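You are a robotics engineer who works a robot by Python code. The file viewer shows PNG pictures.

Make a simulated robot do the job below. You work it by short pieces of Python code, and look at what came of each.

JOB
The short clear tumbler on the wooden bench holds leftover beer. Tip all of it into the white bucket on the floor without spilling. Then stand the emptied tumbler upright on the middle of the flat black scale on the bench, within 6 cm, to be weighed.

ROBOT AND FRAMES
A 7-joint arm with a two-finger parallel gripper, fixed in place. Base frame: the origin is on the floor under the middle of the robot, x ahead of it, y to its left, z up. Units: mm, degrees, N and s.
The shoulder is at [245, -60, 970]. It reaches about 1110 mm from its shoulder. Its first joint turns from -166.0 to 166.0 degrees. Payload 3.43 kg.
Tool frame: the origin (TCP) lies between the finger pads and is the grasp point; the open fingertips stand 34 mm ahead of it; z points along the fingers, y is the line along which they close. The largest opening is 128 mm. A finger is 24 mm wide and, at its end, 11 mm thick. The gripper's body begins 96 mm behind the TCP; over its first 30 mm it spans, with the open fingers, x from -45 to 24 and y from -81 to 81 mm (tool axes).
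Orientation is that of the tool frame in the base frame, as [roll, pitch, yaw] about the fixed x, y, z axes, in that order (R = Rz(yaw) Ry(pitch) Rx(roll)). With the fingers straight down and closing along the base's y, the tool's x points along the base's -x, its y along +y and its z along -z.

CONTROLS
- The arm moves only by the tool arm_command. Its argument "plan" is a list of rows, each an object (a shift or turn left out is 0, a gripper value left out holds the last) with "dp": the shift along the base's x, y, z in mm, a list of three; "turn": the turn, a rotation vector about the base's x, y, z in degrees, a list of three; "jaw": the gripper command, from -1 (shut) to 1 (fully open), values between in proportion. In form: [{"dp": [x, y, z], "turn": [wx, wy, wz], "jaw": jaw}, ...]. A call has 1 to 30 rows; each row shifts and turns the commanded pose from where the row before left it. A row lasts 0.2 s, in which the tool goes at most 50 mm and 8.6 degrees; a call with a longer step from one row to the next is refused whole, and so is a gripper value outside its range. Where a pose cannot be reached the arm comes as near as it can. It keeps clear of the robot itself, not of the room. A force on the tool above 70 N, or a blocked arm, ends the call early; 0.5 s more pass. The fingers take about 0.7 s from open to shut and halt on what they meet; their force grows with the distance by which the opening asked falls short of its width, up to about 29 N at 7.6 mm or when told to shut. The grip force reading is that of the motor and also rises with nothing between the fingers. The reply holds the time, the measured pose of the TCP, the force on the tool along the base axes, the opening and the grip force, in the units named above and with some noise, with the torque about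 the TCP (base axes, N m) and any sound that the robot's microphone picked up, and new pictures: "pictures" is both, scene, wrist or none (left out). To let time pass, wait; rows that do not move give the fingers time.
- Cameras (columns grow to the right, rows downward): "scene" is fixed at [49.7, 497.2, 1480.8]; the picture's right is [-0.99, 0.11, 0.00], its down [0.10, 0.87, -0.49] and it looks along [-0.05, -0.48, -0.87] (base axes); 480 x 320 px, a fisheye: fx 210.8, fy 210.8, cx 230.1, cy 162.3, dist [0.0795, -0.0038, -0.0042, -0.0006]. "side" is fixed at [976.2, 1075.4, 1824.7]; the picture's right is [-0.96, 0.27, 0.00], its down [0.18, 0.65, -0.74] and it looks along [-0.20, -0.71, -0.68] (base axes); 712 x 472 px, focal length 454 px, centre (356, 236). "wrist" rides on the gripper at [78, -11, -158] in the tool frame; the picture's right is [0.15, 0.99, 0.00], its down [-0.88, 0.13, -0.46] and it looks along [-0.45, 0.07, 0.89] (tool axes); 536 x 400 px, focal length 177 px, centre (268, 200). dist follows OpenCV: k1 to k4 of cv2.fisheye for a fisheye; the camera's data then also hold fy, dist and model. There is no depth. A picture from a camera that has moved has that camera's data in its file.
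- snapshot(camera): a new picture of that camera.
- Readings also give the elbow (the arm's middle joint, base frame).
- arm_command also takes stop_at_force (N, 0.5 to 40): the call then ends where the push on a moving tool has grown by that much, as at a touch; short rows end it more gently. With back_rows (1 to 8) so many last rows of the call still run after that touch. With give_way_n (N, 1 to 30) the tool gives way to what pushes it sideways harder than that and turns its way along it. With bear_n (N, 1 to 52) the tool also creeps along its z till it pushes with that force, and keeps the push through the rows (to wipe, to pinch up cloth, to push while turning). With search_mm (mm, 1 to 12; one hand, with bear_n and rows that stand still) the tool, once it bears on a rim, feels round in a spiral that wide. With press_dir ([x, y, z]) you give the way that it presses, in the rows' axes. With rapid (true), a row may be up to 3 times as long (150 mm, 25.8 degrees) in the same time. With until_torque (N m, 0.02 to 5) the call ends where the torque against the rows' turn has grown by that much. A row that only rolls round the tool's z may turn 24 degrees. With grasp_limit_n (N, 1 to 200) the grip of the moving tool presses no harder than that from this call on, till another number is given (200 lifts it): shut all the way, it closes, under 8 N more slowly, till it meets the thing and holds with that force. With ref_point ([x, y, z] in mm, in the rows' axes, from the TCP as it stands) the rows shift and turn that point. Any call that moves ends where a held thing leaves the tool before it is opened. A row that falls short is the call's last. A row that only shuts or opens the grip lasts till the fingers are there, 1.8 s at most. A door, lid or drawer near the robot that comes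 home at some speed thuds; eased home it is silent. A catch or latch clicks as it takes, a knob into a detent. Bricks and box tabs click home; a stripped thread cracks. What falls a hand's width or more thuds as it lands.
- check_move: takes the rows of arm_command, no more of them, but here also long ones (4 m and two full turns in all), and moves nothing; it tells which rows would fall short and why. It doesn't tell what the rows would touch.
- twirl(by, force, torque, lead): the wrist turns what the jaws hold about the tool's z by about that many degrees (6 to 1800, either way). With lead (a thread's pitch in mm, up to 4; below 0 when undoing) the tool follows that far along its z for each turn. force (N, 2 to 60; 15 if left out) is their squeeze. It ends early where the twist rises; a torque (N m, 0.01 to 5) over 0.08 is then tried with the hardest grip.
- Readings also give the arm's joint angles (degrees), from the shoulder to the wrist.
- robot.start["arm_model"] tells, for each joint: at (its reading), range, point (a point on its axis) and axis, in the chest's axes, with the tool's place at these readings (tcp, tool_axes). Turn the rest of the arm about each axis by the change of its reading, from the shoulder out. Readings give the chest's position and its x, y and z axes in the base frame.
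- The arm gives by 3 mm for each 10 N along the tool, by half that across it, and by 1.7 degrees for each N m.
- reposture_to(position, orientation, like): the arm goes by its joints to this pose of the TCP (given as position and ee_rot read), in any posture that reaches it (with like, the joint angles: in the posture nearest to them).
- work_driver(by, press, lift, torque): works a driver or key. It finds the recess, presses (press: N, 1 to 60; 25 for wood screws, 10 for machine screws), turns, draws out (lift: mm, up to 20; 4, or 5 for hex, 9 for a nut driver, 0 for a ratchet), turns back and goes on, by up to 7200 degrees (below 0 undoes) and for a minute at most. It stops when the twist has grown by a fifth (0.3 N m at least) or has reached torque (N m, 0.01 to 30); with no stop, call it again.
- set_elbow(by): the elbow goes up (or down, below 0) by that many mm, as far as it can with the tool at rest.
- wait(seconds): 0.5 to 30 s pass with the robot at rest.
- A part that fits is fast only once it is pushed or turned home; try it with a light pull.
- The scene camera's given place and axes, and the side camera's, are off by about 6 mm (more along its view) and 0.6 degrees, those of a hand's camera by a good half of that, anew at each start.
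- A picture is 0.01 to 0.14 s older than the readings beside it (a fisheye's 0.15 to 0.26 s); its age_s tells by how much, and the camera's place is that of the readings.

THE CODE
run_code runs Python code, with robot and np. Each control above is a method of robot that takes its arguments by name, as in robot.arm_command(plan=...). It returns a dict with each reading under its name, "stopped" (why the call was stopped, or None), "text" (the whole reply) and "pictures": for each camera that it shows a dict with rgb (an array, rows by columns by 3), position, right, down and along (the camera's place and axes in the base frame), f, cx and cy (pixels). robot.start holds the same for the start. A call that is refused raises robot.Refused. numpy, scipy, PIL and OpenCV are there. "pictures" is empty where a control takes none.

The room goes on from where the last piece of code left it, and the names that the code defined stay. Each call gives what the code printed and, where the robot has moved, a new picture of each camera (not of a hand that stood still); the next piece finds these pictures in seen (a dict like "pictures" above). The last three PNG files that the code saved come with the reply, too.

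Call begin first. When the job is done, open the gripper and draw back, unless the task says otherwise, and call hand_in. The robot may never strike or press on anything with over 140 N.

Request:
begin()

```text
The code runs in /workdir/runs/start0.
clock: 0.0
position: [444.2, 58.2, 1203.8]
ee_rot: [-180.0, 0.0, 179.9]
ft_force: [0.0, 0.2, 0.3]
wrist_torque: [0.02, 0.02, -0.02]
opening: 127.9
grasp_force: 0.1
joint angles: [-33.1, -28.8, 2.3, 114.6, 10.3, 93.7, 24.9]
elbow: [90.3, -157.9, 1387.9]
chest position: [258.4, 0.5, 966.8]
chest axes: [[0.9999, -0.0001, -0.0136], [0.0001, 1.0, 0.0], [0.0136, 0.0, 0.9999]]
at 0 s; pictures: scene, wrist, side
```

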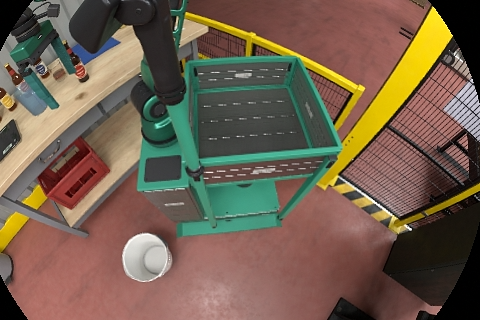

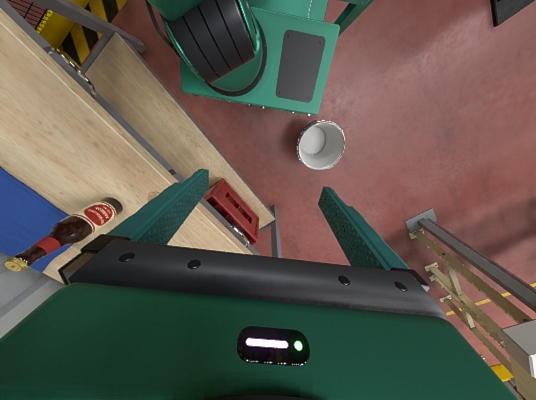

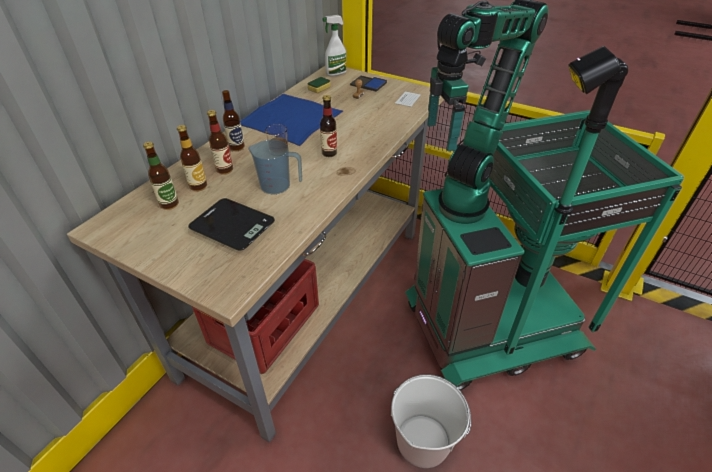

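```python
import numpy as np, cv2
from PIL import Image
s=robot.start
print(s.keys())
print(s['arm_model'])
for k,p in s['pictures'].items():
    print(k,{a:b for a,b in p.items() if a!='rgb'})
def save(img,name,box=None,sc=3):
    im=Image.fromarray(np.asarray(img).astype(np.uint8))
    if box: im=im.crop(box)
    im=im.resize((int(im.width*sc),int(im.height*sc)),Image.BICUBIC)
    im.save(name)
save(s['pictures']['side']['rgb'],'a.png',(130,60,370,260),5)
save(s['pictures']['scene']['rgb'],'b.png',(0,0,180,180),6)
```

```text
dict_keys(['stopped', 'text', 'clock', 'position', 'ee_rot', 'ft_force', 'wrist_torque', 'opening', 'grasp_force', 'joint angles', 'elbow', 'chest position', 'chest axes', 'pictures', 'arm_model'])
{'at': [-33.1, -28.83, 2.3, 114.56, 10.32, 93.7, 24.86], 'range': [[-164.0, 164.0], [-84.0, 118.0], [-147.0, 147.0], [2.0, 147.0], [-84.0, 84.0], [-115.0, 115.0], [-172.0, 172.0]], 'point': [[-11.2, -60.0, -146.5], [-13.2, -60.0, 3.5], [-70.1, -96.0, 122.5], [-173.6, -158.8, 420.6], [81.7, 22.8, 488.9], [159.6, 59.0, 496.5], [161.5, 59.0, 426.5]], 'axis': [[0.0136, 0.0, -0.9999], [-0.5461, 0.8377, -0.0074], [-0.4158, -0.2633, 0.8705], [-0.5748, 0.8178, -0.0272], [0.0852, 0.0268, -0.996], [-0.4197, 0.9076, -0.0115], [0.0268, -0.0003, -0.9996]], 'slides': [False, False, False, False, False, False, False], 'tcp': [166.3, 58.9, 245.6], 'tool_axes': [[-0.9996, 0.0007, -0.0268], [0.0007, 1.0, -0.0003], [0.0268, -0.0003, -0.9996]]}
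scene {'position': array([  49.7,  497.2, 1480.8]), 'right': array([-0.9937,  0.1118,  0.    ]), 'down': array([ 0.0978,  0.8689, -0.4853]), 'along': array([-0.0543, -0.4822, -0.8744]), 'f': 210.8, 'cx': 230.1, 'cy': 162.3, 'fy': 210.8, 'dist': array([ 0.0795, -0.0038, -0.0042, -0.0006]), 'model': 'fisheye', 'age_s': 0.24}
wrist {'position': array([ 366.6,   48.1, 1362.4]), 'right': array([-1.464e-01,  9.892e-01, -3.000e-04]), 'down': array([0.8804, 0.1305, 0.4558]), 'along': array([ 0.4509,  0.0665, -0.8901]), 'f': 176.7, 'cx': 268.0, 'cy': 200.0, 'age_s': 0.129}
side {'position': array([ 976.2, 1075.4, 1824.7]), 'right': array([-0.9642,  0.2651,  0.    ]), 'down': array([ 0.1793,  0.652 , -0.7367]), 'along': array([-0.1953, -0.7103, -0.6762]), 'f': 454.1, 'cx': 356.0, 'cy': 236.0, 'age_s': 0.125}
at 0 s; pictures: a.png, b.png
```

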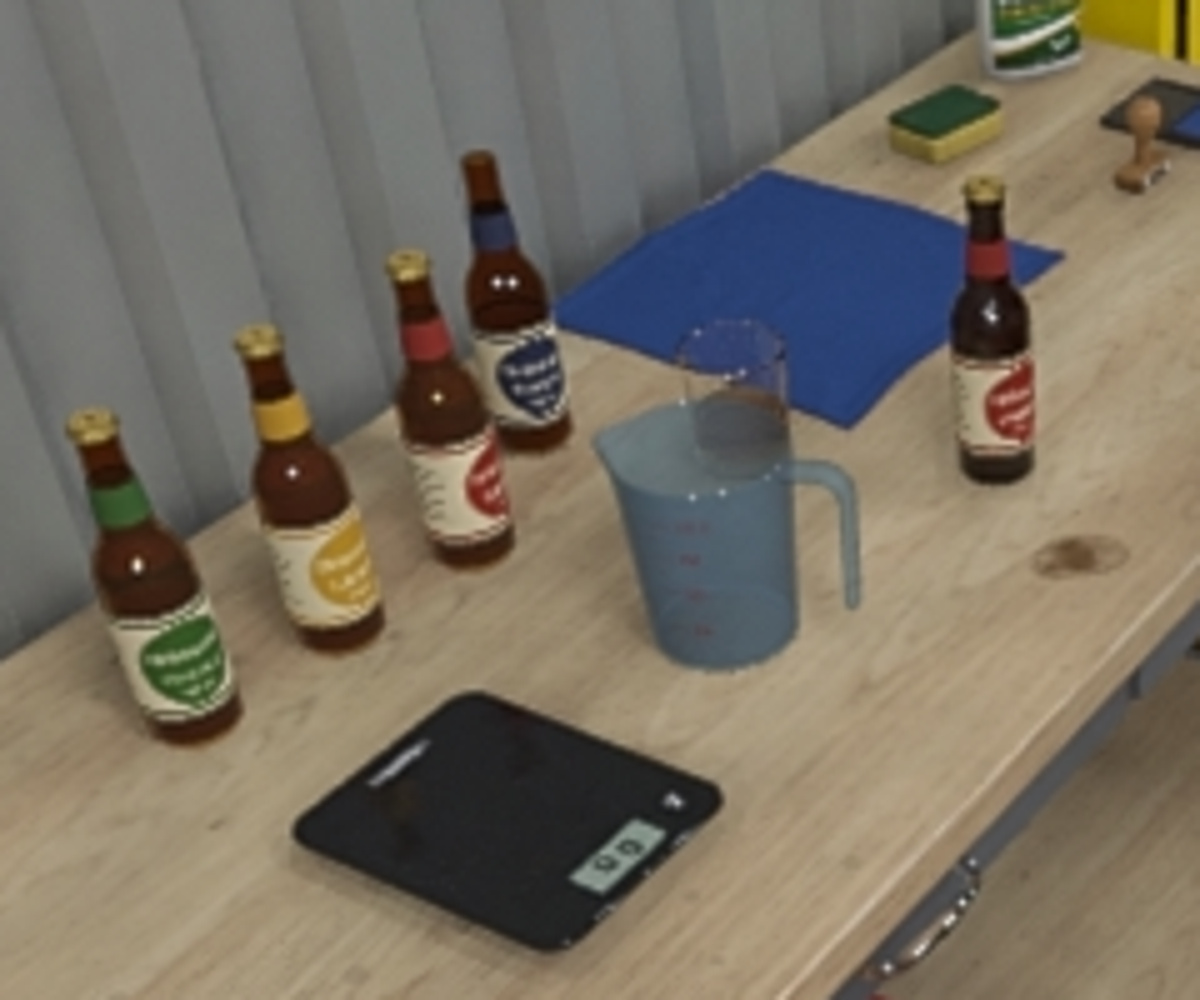

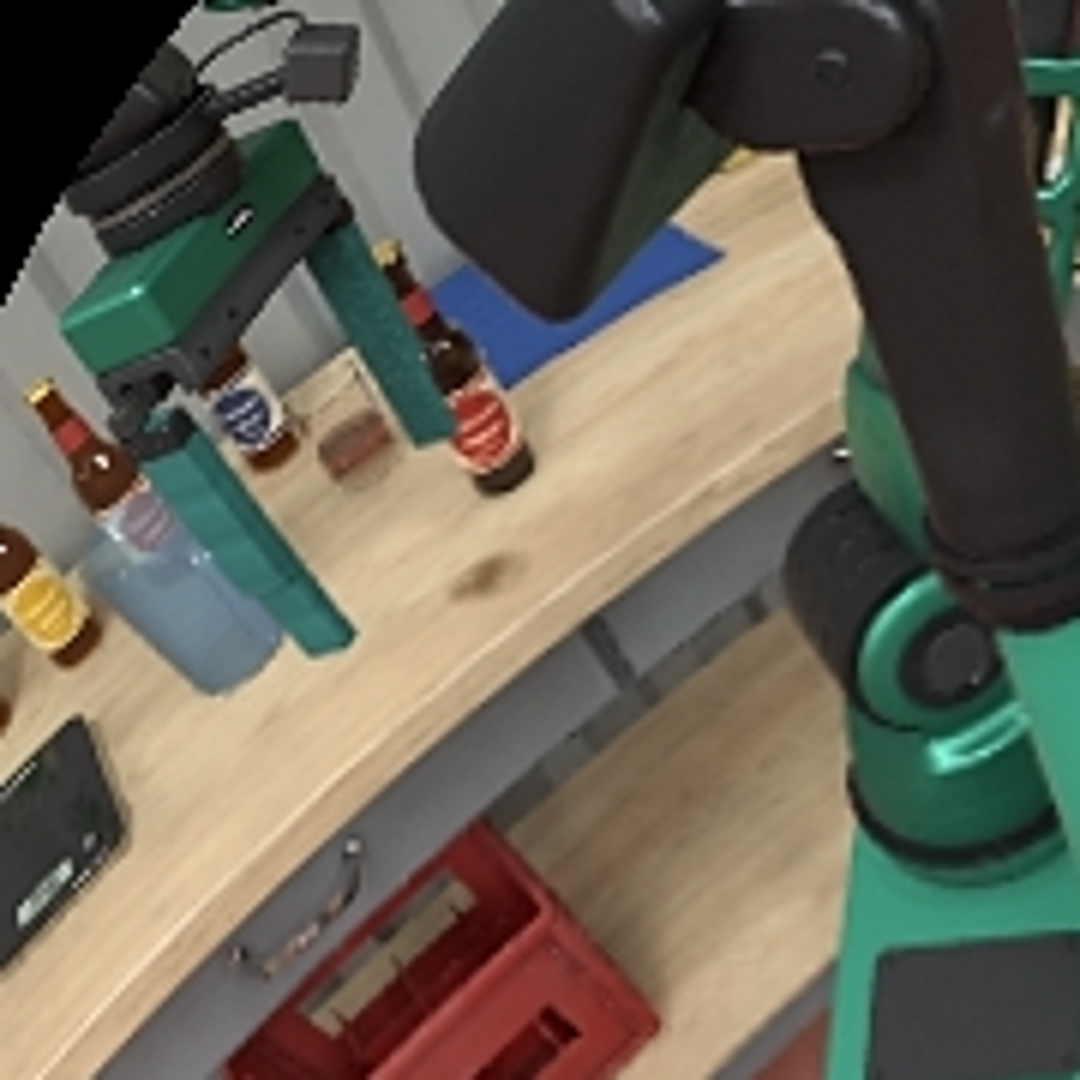

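```python
from scipy.spatial.transform import Rotation as Rot
def ray(p,u,v):
    if p.get('model')=='fisheye':
        K=np.array([[p['f'],0,p['cx']],[0,p['fy'],p['cy']],[0,0,1.]])
        xd=(u-p['cx'])/p['f']; yd=(v-p['cy'])/p['fy']; td=np.hypot(xd,yd); k=p['dist']; t=td
        for i in range(30):
            t=td/(1+k[0]*t**2+k[1]*t**4+k[2]*t**6+k[3]*t**8)
        d=np.array([np.sin(t)*xd/td,np.sin(t)*yd/td,np.cos(t)])
    else:
        d=np.array([(u-p['cx'])/p['f'],(v-p['cy'])/p['f'],1])
    w=d[0]*np.array(p['right'])+d[1]*np.array(p['down'])+d[2]*np.array(p['along'])
    return np.array(p['position'],float),w/np.linalg.norm(w)
def proj(p,X):
    X=np.asarray(X,float)-p['position']
    x,y,z=X@p['right'],X@p['down'],X@p['along']
    if p.get('model')=='fisheye':
        r=np.hypot(x,y); t=np.arctan2(r,z);k=p['dist']
        td=t*(1+k[0]*t**2+k[1]*t**4+k[2]*t**6+k[3]*t**8)
        return np.stack([p['cx']+p['f']*td*x/r,p['cy']+p['fy']*td*y/r],-1)
    return np.stack([p['cx']+p['f']*x/z,p['cy']+p['f']*y/z],-1)
def tri(*rays):
    A=np.zeros((3,3));b=np.zeros(3)
    for o,d in rays:
        M=np.eye(3)-np.outer(d,d);A+=M;b+=M@o
    X=np.linalg.solve(A,b)
    return X.round(1),[round(float(np.linalg.norm(np.cross(X-o,d))),1) for o,d in rays]
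def onz(r,z):
    o,d=r; return (o+d*(z-o[2])/d[2]).round(1)
P0=s['pictures']; S=P0['side']; C=P0['scene']; W=P0['wrist']
sd=lambda x,y: ray(S,130+x/5-.5,60+y/5-.5)
sc=lambda x,y: ray(C,x/6-.5,y/6-.5)
print('knot',tri(sd(1078,555),sc(487,573),ray(W,153,196)))
print('red cap',tri(sd(984,187),sc(387,252),ray(W,15,265)))
print('red cap2',tri(sd(408,262),sc(38,390)))
print('tumbler',tri(sd(742,445),sc(360,460)))
print('bucket',tri(ray(S,430,411),ray(C,146,256),ray(W,321,144)))
print('scale corner',tri(sd(722,797),sc(127,835)),tri(sd(475,690),sc(80,717)))
save(S['rgb'],'a.png',(370,350,500,472),7)
save(W['rgb'],'b.png',None,2)
save(C['rgb'],'c.png',(100,210,200,310),8)
```

```text
knot (array([ 651.5, -247.4,  902.9]), [7.2, 15.4, 14.8])
red cap (array([ 684. , -372. , 1129.5]), [7.3, 7.4, 0.2])
red cap2 (array([1068.5, -357.2, 1135.9]), [9.3, 9.3])
tumbler (array([ 867.2, -429. ,  923.8]), [9.3, 9.3])
bucket (array([512.4, 389.6, 260.2]), [7.6, 12.3, 9.5])
scale corner (array([938. , -29.9, 919.7]), [8.2, 8.2]) (array([1077.8, -169.8,  928.2]), [8.7, 8.7])
at 0 s; pictures: a.png, b.png, c.png
```

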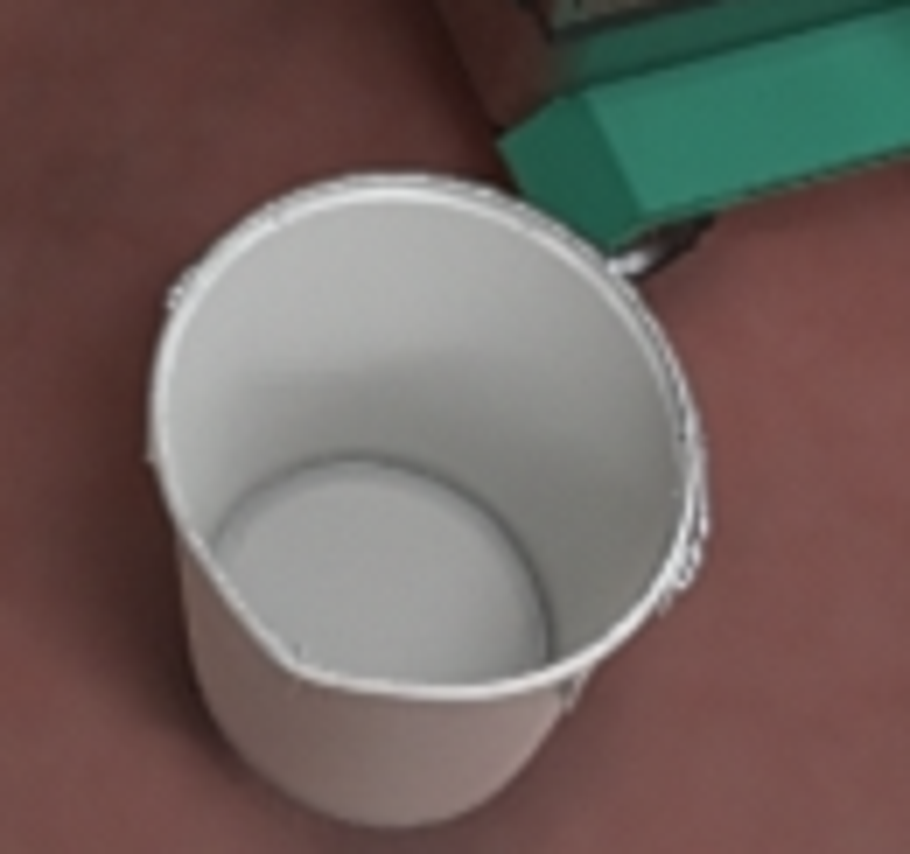

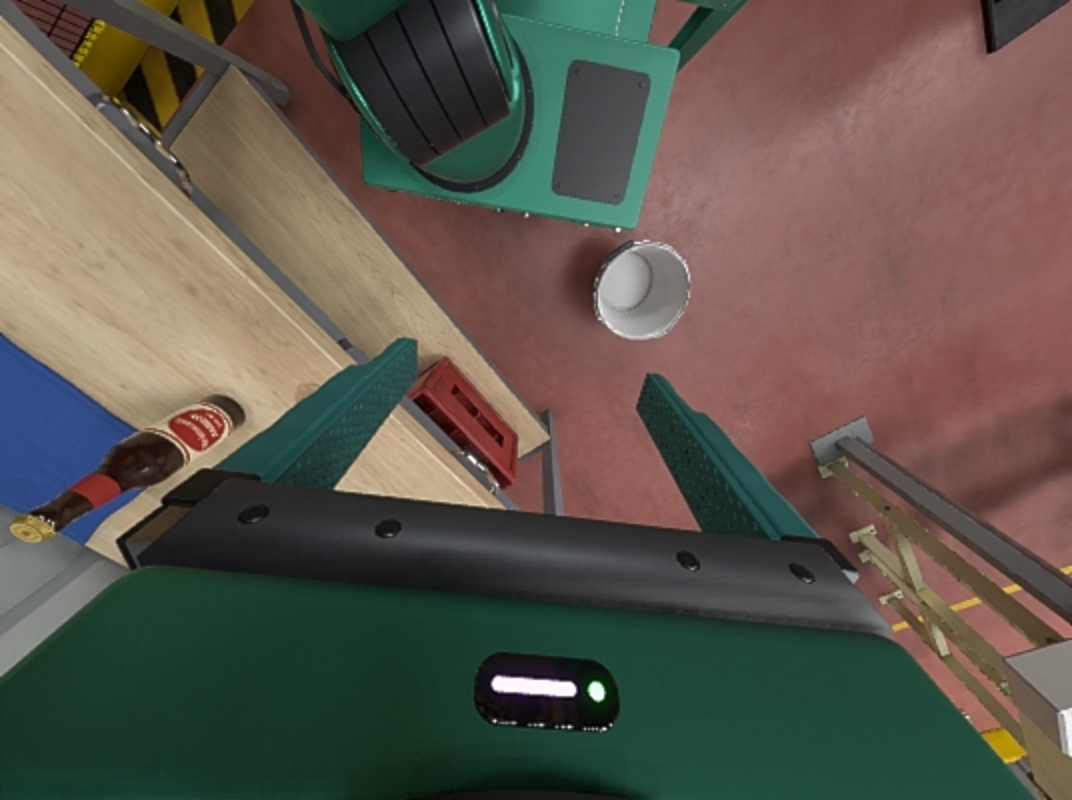

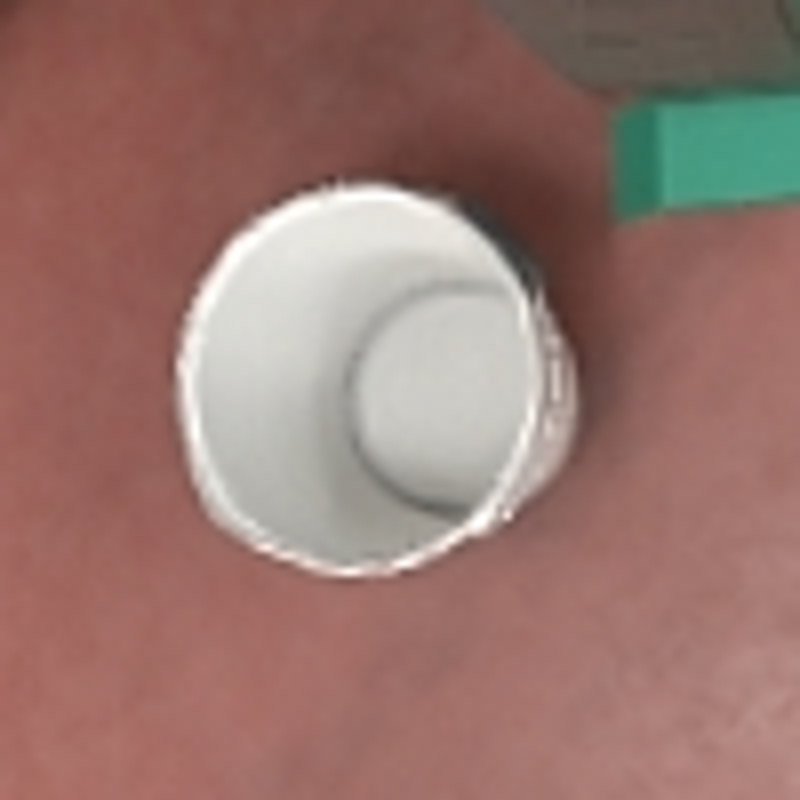

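```python
for n,(x,y) in dict(green=(195,715),yellow=(340,625),red=(472,545),blue=(533,428),tumb=(742,447),jug=(725,630),lone=(996,465),knot=(1078,555),sc1=(722,805),sc2=(475,697),sc3=(293,837),sc4=(553,955),edge1=(790,950),edge2=(1200,575)).items():
    print(n,onz(sd(x,y),900))
for n,(x,y) in dict(tumb=(360,462),lone=(503,470),blue=(270,450),jug=(228,650),yellow=(72,645),knot=(487,573),edge1=(0,1020),edge2=(840,360)).items():
    print('scene',n,onz(sc(x,y),900))
def topdown(p,z,x0=400,x1=1400,y0=-900,y1=300,res=1):
    xs=np.arange(x1,x0,-res); ys=np.arange(y1,y0,-res)
    X,Y=np.meshgrid(xs,ys,indexing='ij')
    uv=proj(p,np.stack([X,Y,np.full_like(X,z)],-1)).astype(np.float32)
    im=cv2.remap(np.ascontiguousarray(p['rgb']).astype(np.uint8),uv[...,0],uv[...,1],cv2.INTER_CUBIC)
    for x in range(int(np.ceil(x0/100))*100,x1,100):
        r=int((x1-x)/res); cv2.line(im,(0,r),(im.shape[1],r),(255,255,0),1); cv2.putText(im,str(x),(2,r-2),0,.45,(255,255,0),1)
    for y in range(int(np.ceil(y0/100))*100,y1,100):
        c=int((y1-y)/res); cv2.line(im,(c,0),(c,im.shape[0]),(255,255,0),1); cv2.putText(im,str(y),(c+2,12),0,.45,(255,255,0),1)
    return im
save(topdown(S,900),'a.png',None,1)
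```

```text
green [1258.1 -215.1  900. ]
yellow [1164.9 -292.6  900. ]
red [1071.7 -367.6  900. ]
blue [1017.1 -517.5  900. ]
tumb [ 865.8 -447.5  900. ]
jug [ 910.6 -216.7  900. ]
lone [ 685.  -371.5  900. ]
knot [ 654.9 -239.9  900. ]
sc1 [937.7 -33.1 900. ]
sc2 [1080.2 -186.   900. ]
sc3 [1196.5  -72.9  900. ]
sc4 [1050.9   74.8  900. ]
edge1 [917.2 107.2 900. ]
edge2 [ 578.  -193.1  900. ]
scene tumb [ 912.6 -484.1  900. ]
scene lone [ 713.6 -405.8  900. ]
scene blue [1075.1 -561.8  900. ]
scene jug [ 957.9 -250.3  900. ]
scene yellow [1233.6 -329.8  900. ]
scene knot [ 677.2 -265.2  900. ]
scene edge1 [1062.2   96.7  900. ]
scene edge2 [ 404.6 -468.7  900. ]
at 0 s; pictures: a.png
```

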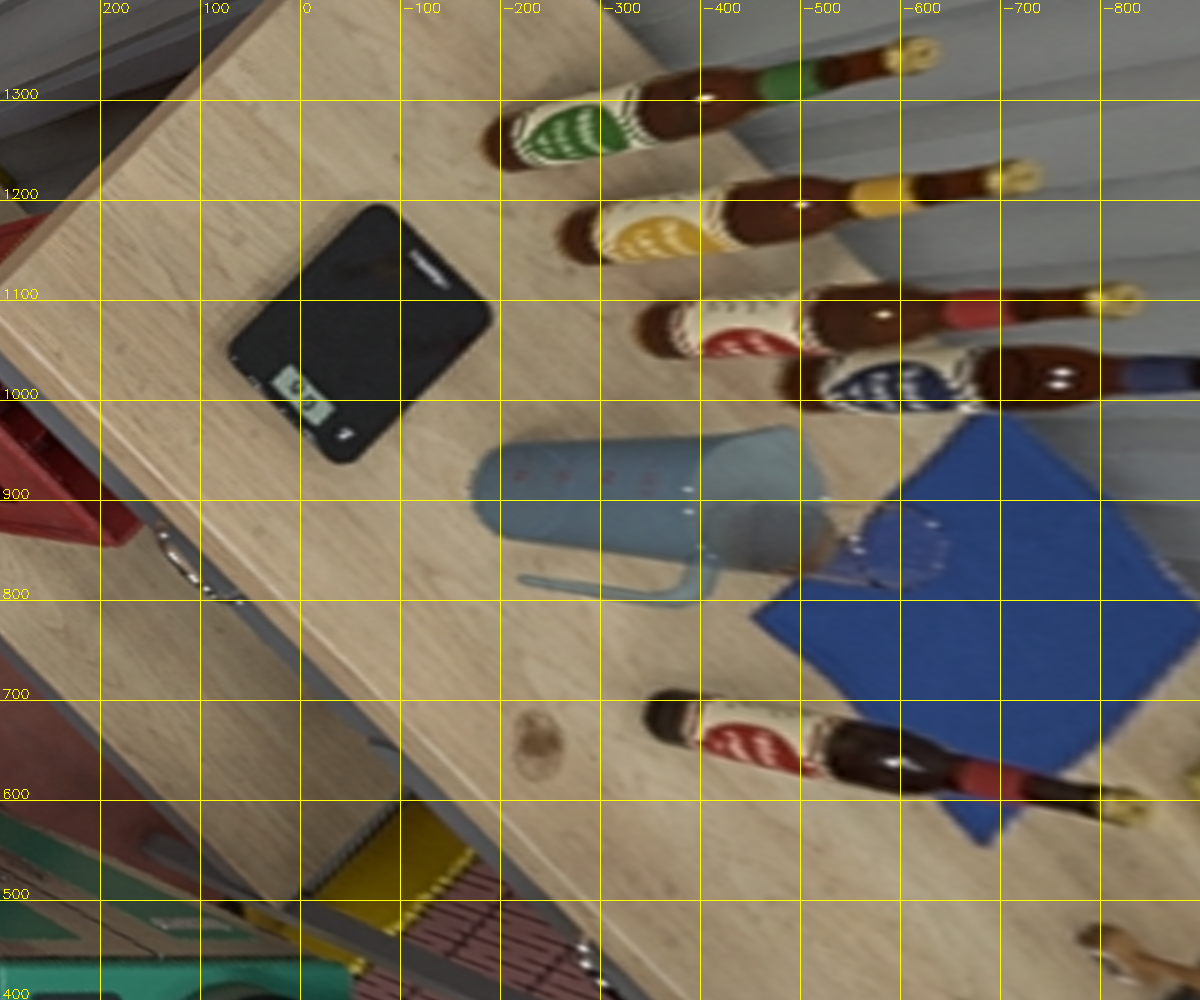

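```python
last=robot.start
def Rof(r): return Rot.from_euler('xyz',r['ee_rot'],degrees=True)
def brief(r):
    print({k:(np.round(r[k],2).tolist() if r.get(k) is not None and k!='stopped' else r.get(k)) for k in ['stopped','clock','position','ee_rot','ft_force','wrist_torque','opening','grasp_force','joint angles','elbow']})
def rows_to(p0,R0,p1,R1,v=30,w=6,ease=True,jaw=None):
    dp=np.array(p1,float)-np.array(p0,float); rv=(R1*R0.inv()).as_rotvec(degrees=True)
    n=max(np.linalg.norm(dp)/v,np.linalg.norm(rv)/w,1)
    if ease:
        n=int(np.ceil(n*1.571)); t=(1-np.cos(np.linspace(0,np.pi,n+1)))/2
    else:
        n=int(np.ceil(n)); t=np.linspace(0,1,n+1)
    rows=[dict(dp=(dp*d).tolist(),turn=(rv*d).tolist()) for d in np.diff(t)]
    if jaw is not None:
        for r in rows: r['jaw']=jaw
    return rows
def run(rows,pictures='none',**kw):
    global last
    for i in range(0,len(rows),30):
        last=robot.arm_command(plan=rows[i:i+30],pictures=pictures if i+30>=len(rows) else 'none',**kw)
        if last['stopped']:
            print('STOP',last['text']); break
    return last
def goto(p,R=None,v=45,w=8,ease=True,jaw=None,**kw):
    R0=Rof(last)
    r=run(rows_to(last['position'],R0,p,R if R is not None else R0,v,w,ease,jaw),**kw); brief(r); return r
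AM=robot.start['arm_model']
CP=np.array(robot.start['chest position']); CA=np.array(robot.start['chest axes']).T
def fk(q,full=False):
    R=np.eye(3); t=np.zeros(3); pts=[];axs=[]
    for i in range(7):
        a=np.array(AM['axis'][i]);a=a/np.linalg.norm(a); p=np.array(AM['point'][i])
        pts.append(CP+CA@(R@p+t)); axs.append(CA@R@a)
        Ri=Rot.from_rotvec(a*np.radians(q[i]-AM['at'][i])).as_matrix()
        t=R@(p-Ri@p)+t; R=R@Ri
    P=CP+CA@(R@np.array(AM['tcp'])+t); M=CA@R@np.array(AM['tool_axes']).T
    return (P,M,np.array(pts),np.array(axs)) if full else (P,M)
print(fk(AM['at'],True))
Rdown=Rof(last)
R1=Rot.from_euler('z',-35,degrees=True)*Rdown
rows=rows_to(last['position'],Rdown,[700,-280,1280],R1,45,8)
print(robot.check_move(plan=rows)['text'])
```

```text
(array([ 428.02942,   59.38337, 1210.11376]), array([[-9.9986445e-01,  7.9585000e-04,  1.3202730e-02],
       [ 7.9996000e-04,  9.9999993e-01, -3.0268000e-04],
       [-1.3202760e-02, -3.0949000e-04, -9.9986452e-01]]), array([[ 245.20272,  -59.49888,  820.46697],
       [ 245.24292,  -59.49868,  970.47917],
       [ 189.96341,  -95.49299, 1090.24111],
       [  90.52164, -158.28264, 1389.7189 ],
       [ 346.74315,   23.29183, 1454.53999],
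       [ 424.74234,   59.48404, 1461.07979],
       [ 425.69015,   59.48385, 1391.06095]]), array([[ 3.99610210e-19, -1.36001022e-06, -9.99992485e-01],
       [-5.46056455e-01,  8.37745705e-01,  2.76997056e-05],
       [-4.03948620e-01, -2.63260160e-01,  8.76073621e-01],
       [-5.75050293e-01,  8.17885403e-01, -1.93806617e-02],
       [ 7.16488007e-02,  2.67915700e-02, -9.97062470e-01],
       [-4.19719872e-01,  9.07633756e-01, -5.79087759e-03],
       [ 1.32032681e-02, -3.02692336e-04, -9.99905272e-01]]))
every row is in reach
at 0 s; pictures: scene, wrist, side
```

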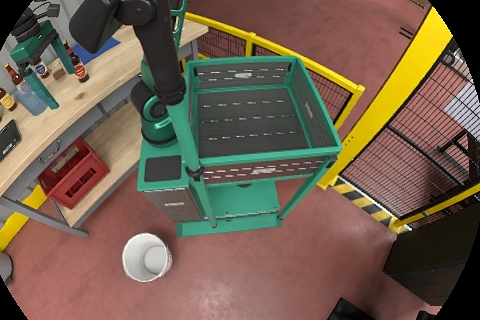

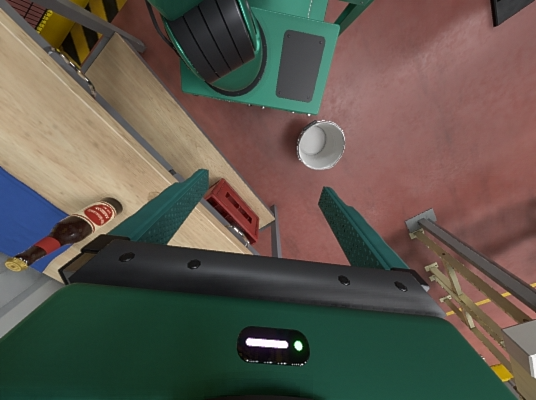

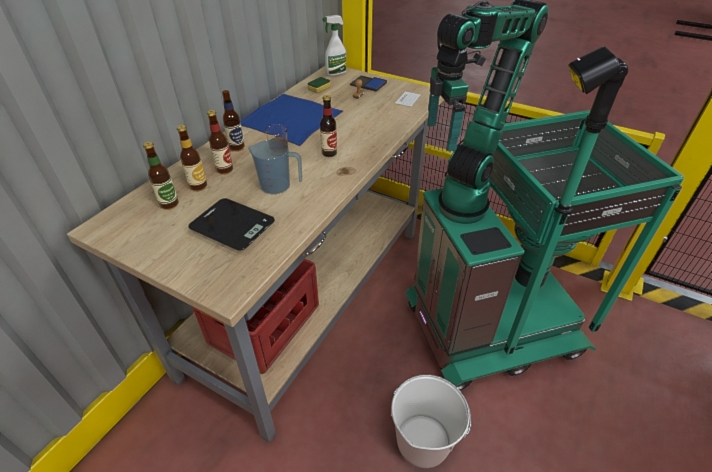

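```python
def tips(r,op=None):
    R=Rof(r); op=r['opening'] if op is None else op
    return np.array([np.array(r['position'])+R.apply([x,sy*op/2,34]) for sy in(-1,1) for x in (-12,12)])
for k in P0: print(k,proj(P0[k],tips(robot.start)).round(1).tolist())
r=goto([700,-280,1280],R1,pictures='both')
print(fk(r['joint angles']))
V1=r['pictures']; print(V1.keys())
save(V1['wrist']['rgb'],'a.png',None,2.5)
```

```text
scene [[71.2, 77.2], [77.8, 75.5], [55.3, 109.3], [62.3, 107.6]]
wrist [[211.7, 186.4], [211.8, 166.7], [317.0, 200.7], [322.7, 182.6]]
side [[430.3, 126.8], [438.1, 125.7], [448.4, 149.6], [456.6, 148.4]]
{'stopped': None, 'clock': 4.3, 'position': [697.1, -278.4, 1279.4], 'ee_rot': [-179.9, 0.0, 144.9], 'ft_force': [-0.2, -0.1, -0.3], 'wrist_torque': [-0.01, -0.02, -0.01], 'opening': 127.9, 'grasp_force': 0.0, 'joint angles': [23.4, 7.1, -3.4, 71.1, 4.0, 101.2, 4.5], 'elbow': [332.1, -100.9, 1416.4]}
(array([ 679.94621244, -279.19645263, 1289.90239947]), array([[-8.17034803e-01,  5.76381517e-01,  1.27251466e-02],
       [ 5.76420596e-01,  8.17141574e-01,  4.93468543e-04],
       [-1.01127608e-02,  7.72123700e-03, -9.99870635e-01]]))
dict_keys(['scene', 'wrist'])
at 4 s; pictures: scene, wrist, side, a.png
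```

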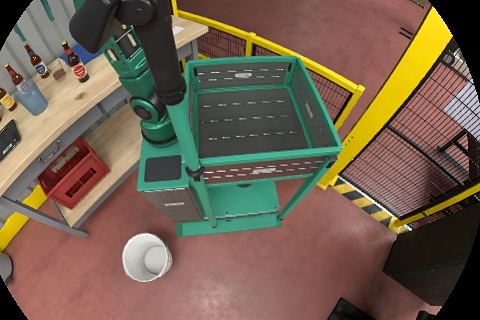

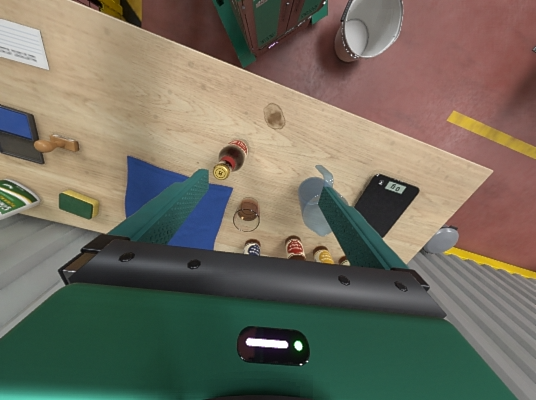

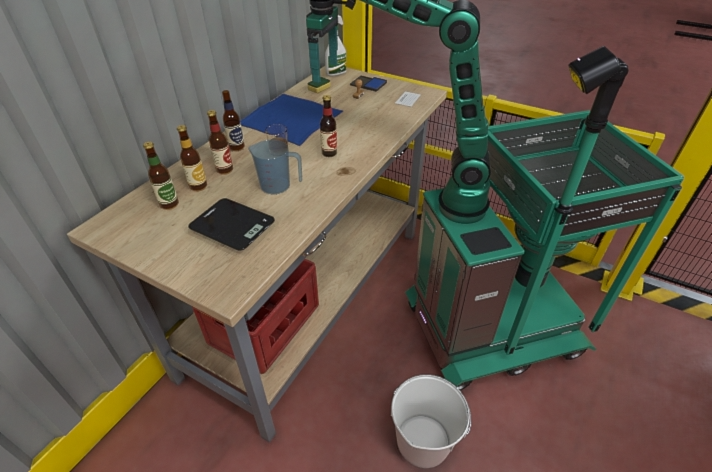

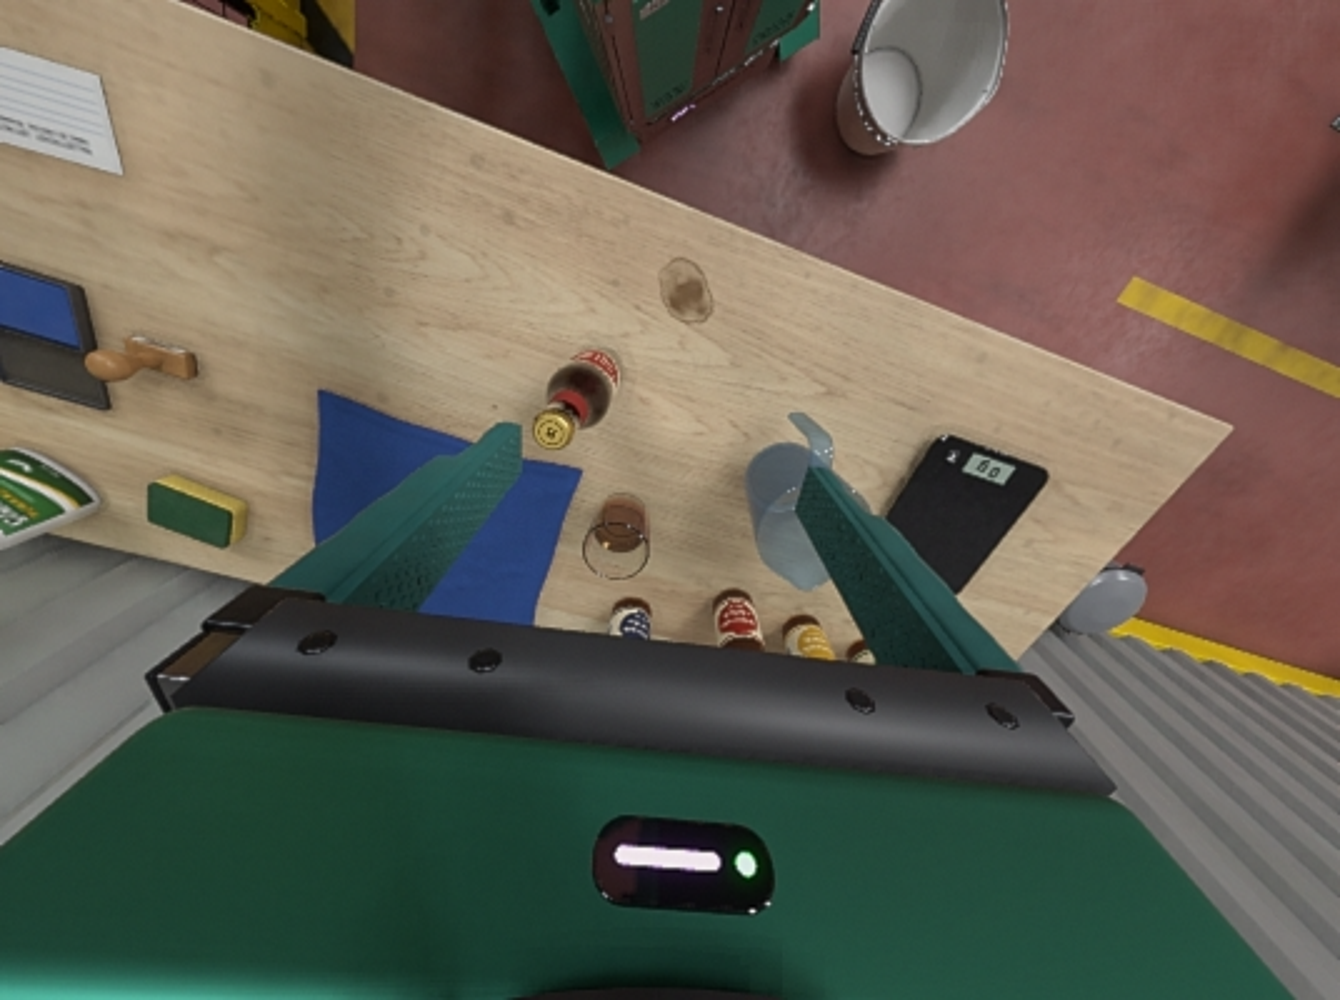

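```python
r=goto([890,-470,1230],R1,pictures='both'); V2=r['pictures']
r=goto([1020,-120,1230],R1,pictures='both'); V3=r['pictures']
save(V1['wrist']['rgb'],'a.png',(190,130,350,270),7)
save(V2['wrist']['rgb'],'b.png',(120,30,440,270),4)
save(V3['wrist']['rgb'],'c.png',(60,30,380,270),4)
```

```text
{'stopped': None, 'clock': 7.2, 'position': [786.3, -367.6, 1258.6], 'ee_rot': [179.8, -0.2, 144.8], 'ft_force': [-0.6, 0.2, -0.1], 'wrist_torque': [0.01, 0.03, 0.01], 'opening': 127.9, 'grasp_force': 0.0, 'joint angles': [16.0, 29.5, -22.9, 43.6, 32.9, 111.7, -32.0], 'elbow': [488.5, -147.0, 1348.9]}
{'stopped': None, 'clock': 8.0, 'position': [792.2, -363.7, 1256.4], 'ee_rot': [-180.0, -0.1, 145.0], 'ft_force': [-0.3, 0.3, 0.4], 'wrist_torque': [0.03, -0.01, 0.0], 'opening': 127.9, 'grasp_force': 0.1, 'joint angles': [14.9, 30.2, -24.3, 42.9, 34.6, 112.3, -33.5], 'elbow': [494.4, -141.9, 1345.6]}
at 8 s; pictures: scene, wrist, side, a.png, b.png, c.png
```

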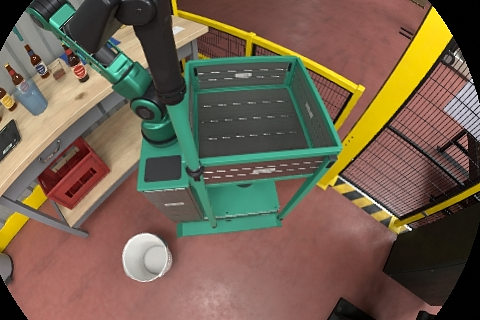

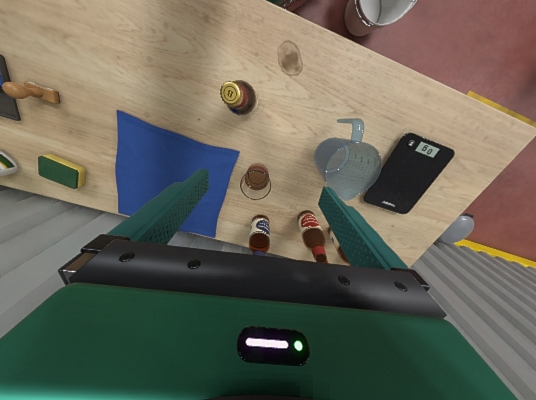

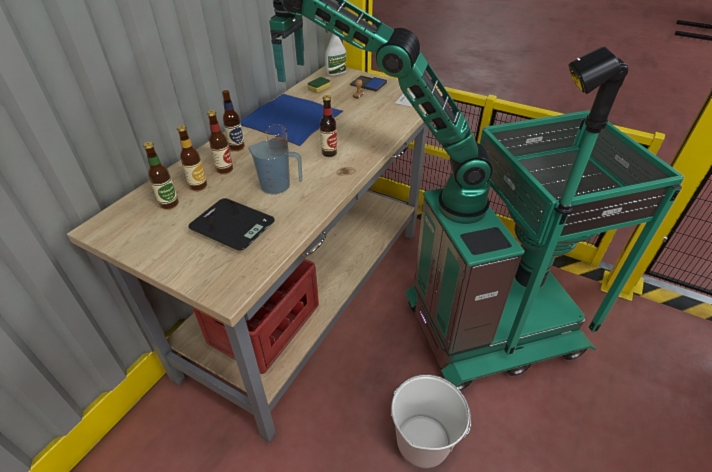

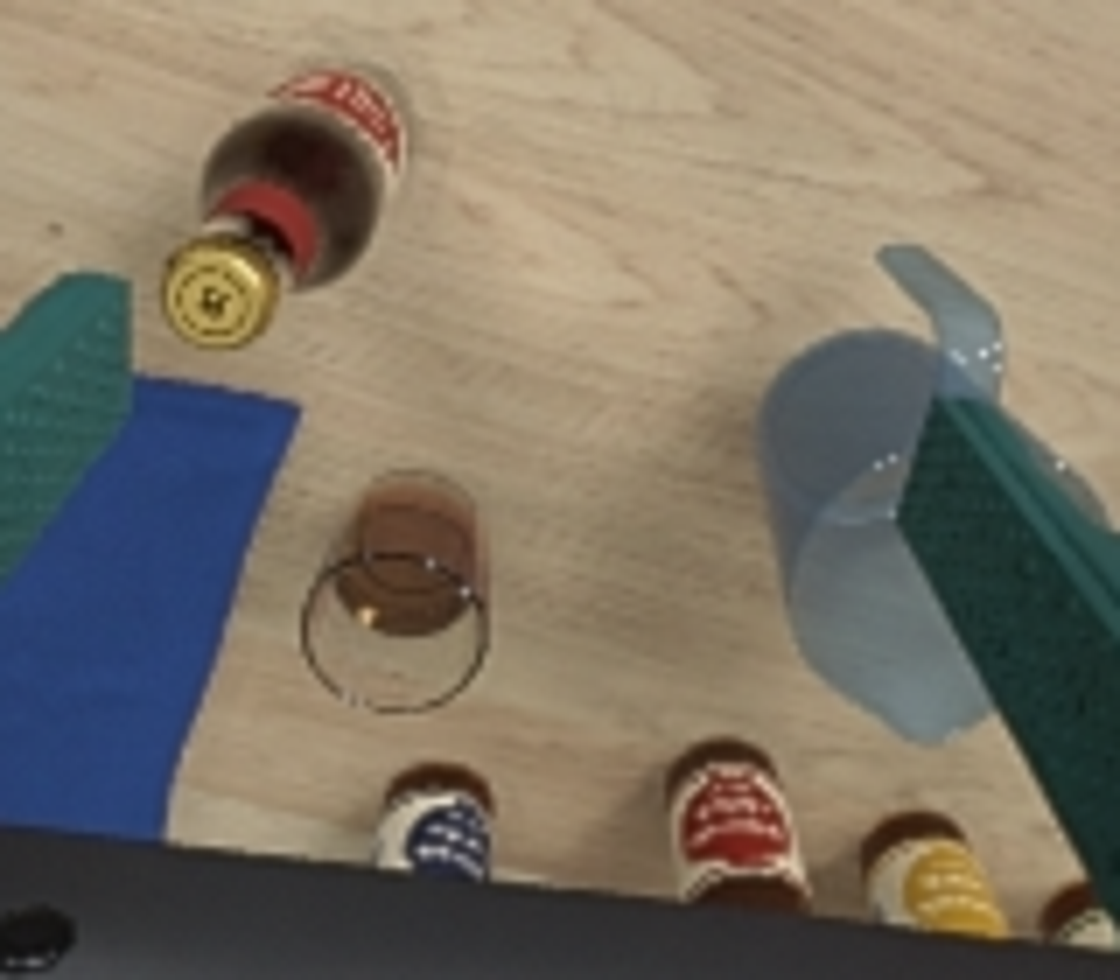

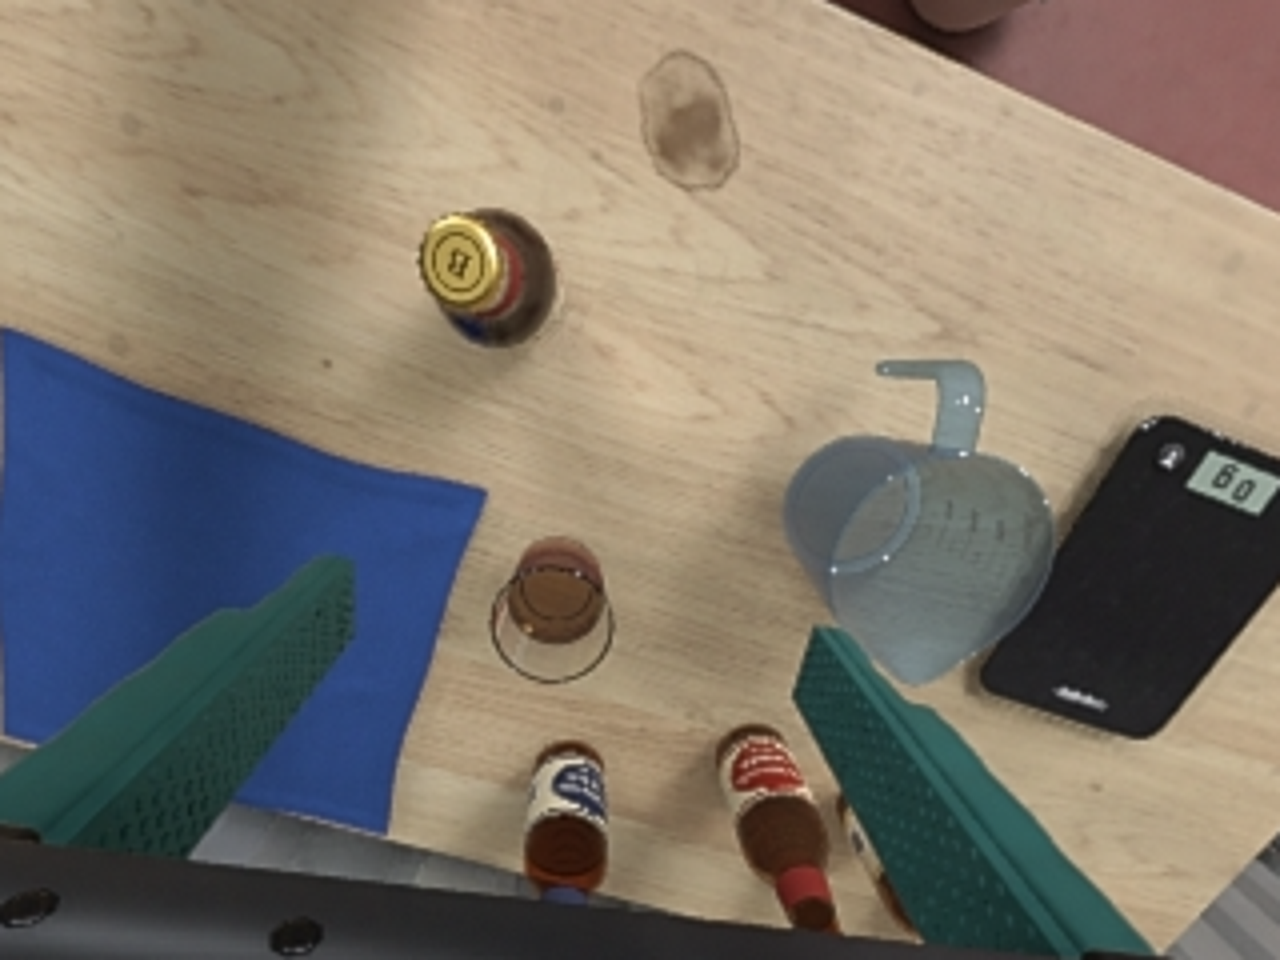

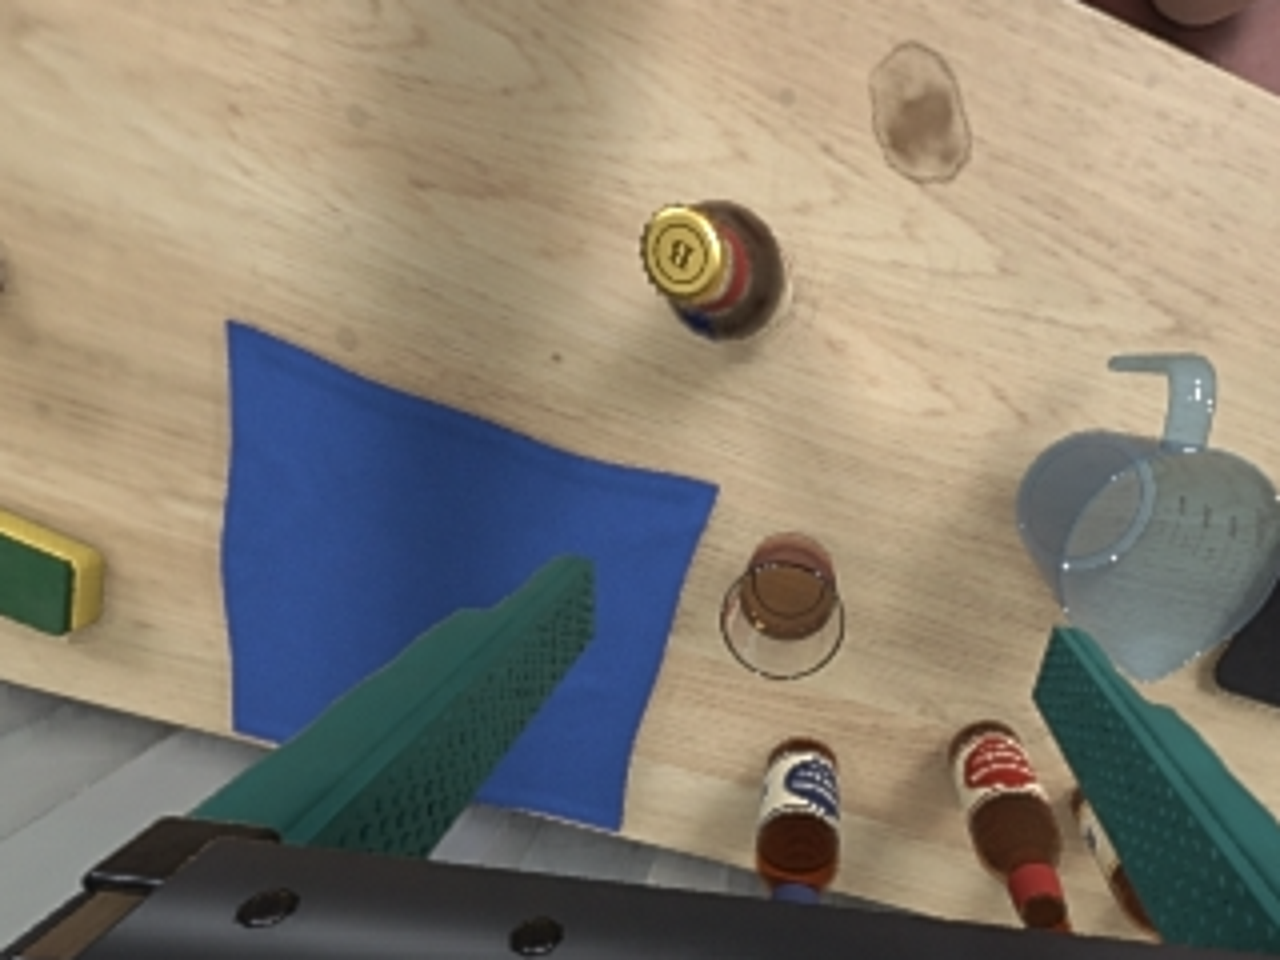

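```python
print(last['text'])
w1=lambda x,y: ray(V1['wrist'],190+x/7-.5,130+y/7-.5)
w2=lambda x,y: ray(V2['wrist'],120+x/4-.5,30+y/4-.5)
w3=lambda x,y: ray(V3['wrist'],60+x/4-.5,30+y/4-.5)
w1b=lambda x,y: ray(V1['wrist'],x/2.5-.5,y/2.5-.5)
print('cap',tri(w1(215,298),w2(459,263)),tri(w1(215,298),w2(459,263),ray(W,15,265)),tri(w1(215,298),w2(459,263),sd(984,187)))
print('cloth corner',tri(w1(302,407),w2(487,490)),tri(w1(302,407),w2(487,490),sd(850,430)))
print('dot',tri(w1(55,229),w2(326,363)))
print('knot',tri(w1b(686,290),w2(690,120)),tri(w1b(686,290),w2(690,120),sd(1080,556)))
print('rim',tri(w1(395,632),w2(552,624)),tri(w1(395,632),w2(552,624),sd(732,357)))
print('handle end',tri(w1(880,253),w2(878,369)),tri(w1(880,253),w2(878,369),sd(852,606)))
print('handle root',tri(w1(965,392),w2(953,452)),tri(w1(965,392),w2(953,452),sd(795,470)))
print('spout',tri(w1(932,745),w2(918,685)),tri(w1(932,745),w2(918,685),sd(597,440)))
print('scale button',tri(w1b(952,457),w2(1171,457)),tri(w1b(952,457),w2(1171,457),sd(673,801)))
for z in (990,1000,1010):
    print(z,[onz(w2(*p),z).tolist() for p in [(491,622),(614,626),(552,566),(552,682)]])
save(topdown(V3['wrist'],900,500,1300,-800,200),'a.png',None,1.2)
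```

```text
clock: 8.0
position: [792.2, -363.7, 1256.4]
ee_rot: [-180.0, -0.1, 145.0]
ft_force: [-0.3, 0.3, 0.4]
wrist_torque: [0.03, -0.01, 0.0]
opening: 127.9
grasp_force: 0.1
joint angles: [14.9, 30.2, -24.3, 42.9, 34.6, 112.3, -33.5]
elbow: [494.4, -141.9, 1345.6]
out of reach, approached as far as the arm can: row 2 (row 2: the arm would meet the robot's body; short by 17.0 mm and 0.0 degrees)
joints allow a turn about the tool's z of: [0.0, -220.0]
chest position: [258.3, 0.4, 966.7]
chest axes: [[0.9999, 0.0, -0.0138], [0.0, 1.0, 0.0], [0.0138, 0.0, 0.9999]]
cap (array([ 679.1, -367.1, 1128.2]), [0.9, 0.9]) (array([ 679.2, -366. , 1132.5]), [1.4, 1.0, 0.5]) (array([ 681. , -368.8, 1123. ]), [2.0, 2.6, 3.7])
cloth corner (array([ 778.1, -448.5,  907.3]), [0.8, 0.8]) (array([ 780.5, -451.2,  898.8]), [1.3, 1.6, 1.5])
dot (array([ 658.6, -503.1,  900.7]), [0.8, 0.8])
knot (array([ 648.1, -235.5,  900.4]), [1.5, 1.5]) (array([ 650.2, -236.1,  901.3]), [3.2, 1.6, 4.1])
rim (array([ 859.9, -434.7,  994.8]), [0.6, 0.6]) (array([ 865.1, -438.7,  982.1]), [1.8, 1.4, 0.6])
handle end (array([ 820.4, -185.7,  933. ]), [1.6, 1.6]) (array([ 823.7, -184.4,  925.6]), [2.3, 2.1, 2.4])
handle root (array([ 866.6, -180.5,  994.6]), [4.4, 4.4]) (array([ 851.4, -190.3, 1031.5]), [7.9, 5.6, 2.6])
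spout (array([ 970.6, -248.8, 1051.4]), [0.5, 0.5]) (array([ 974.3, -247.5, 1044.3]), [2.2, 1.5, 3.1])
scale button (array([963.9, -22.6, 925.1]), [1.3, 1.3]) (array([966.7, -20.2, 920.6]), [1.4, 1.3, 0.3])
990 [[842.8, -470.2, 990.0], [881.4, -400.0, 990.0], [827.5, -416.9, 990.0], [899.3, -455.6, 990.0]]
1000 [[839.9, -467.0, 1000.0], [877.6, -398.4, 1000.0], [824.9, -414.9, 1000.0], [895.0, -452.7, 1000.0]]
1010 [[837.0, -463.8, 1010.0], [873.7, -396.9, 1010.0], [822.3, -413.0, 1010.0], [890.8, -449.8, 1010.0]]
at 8 s; pictures: a.png
```

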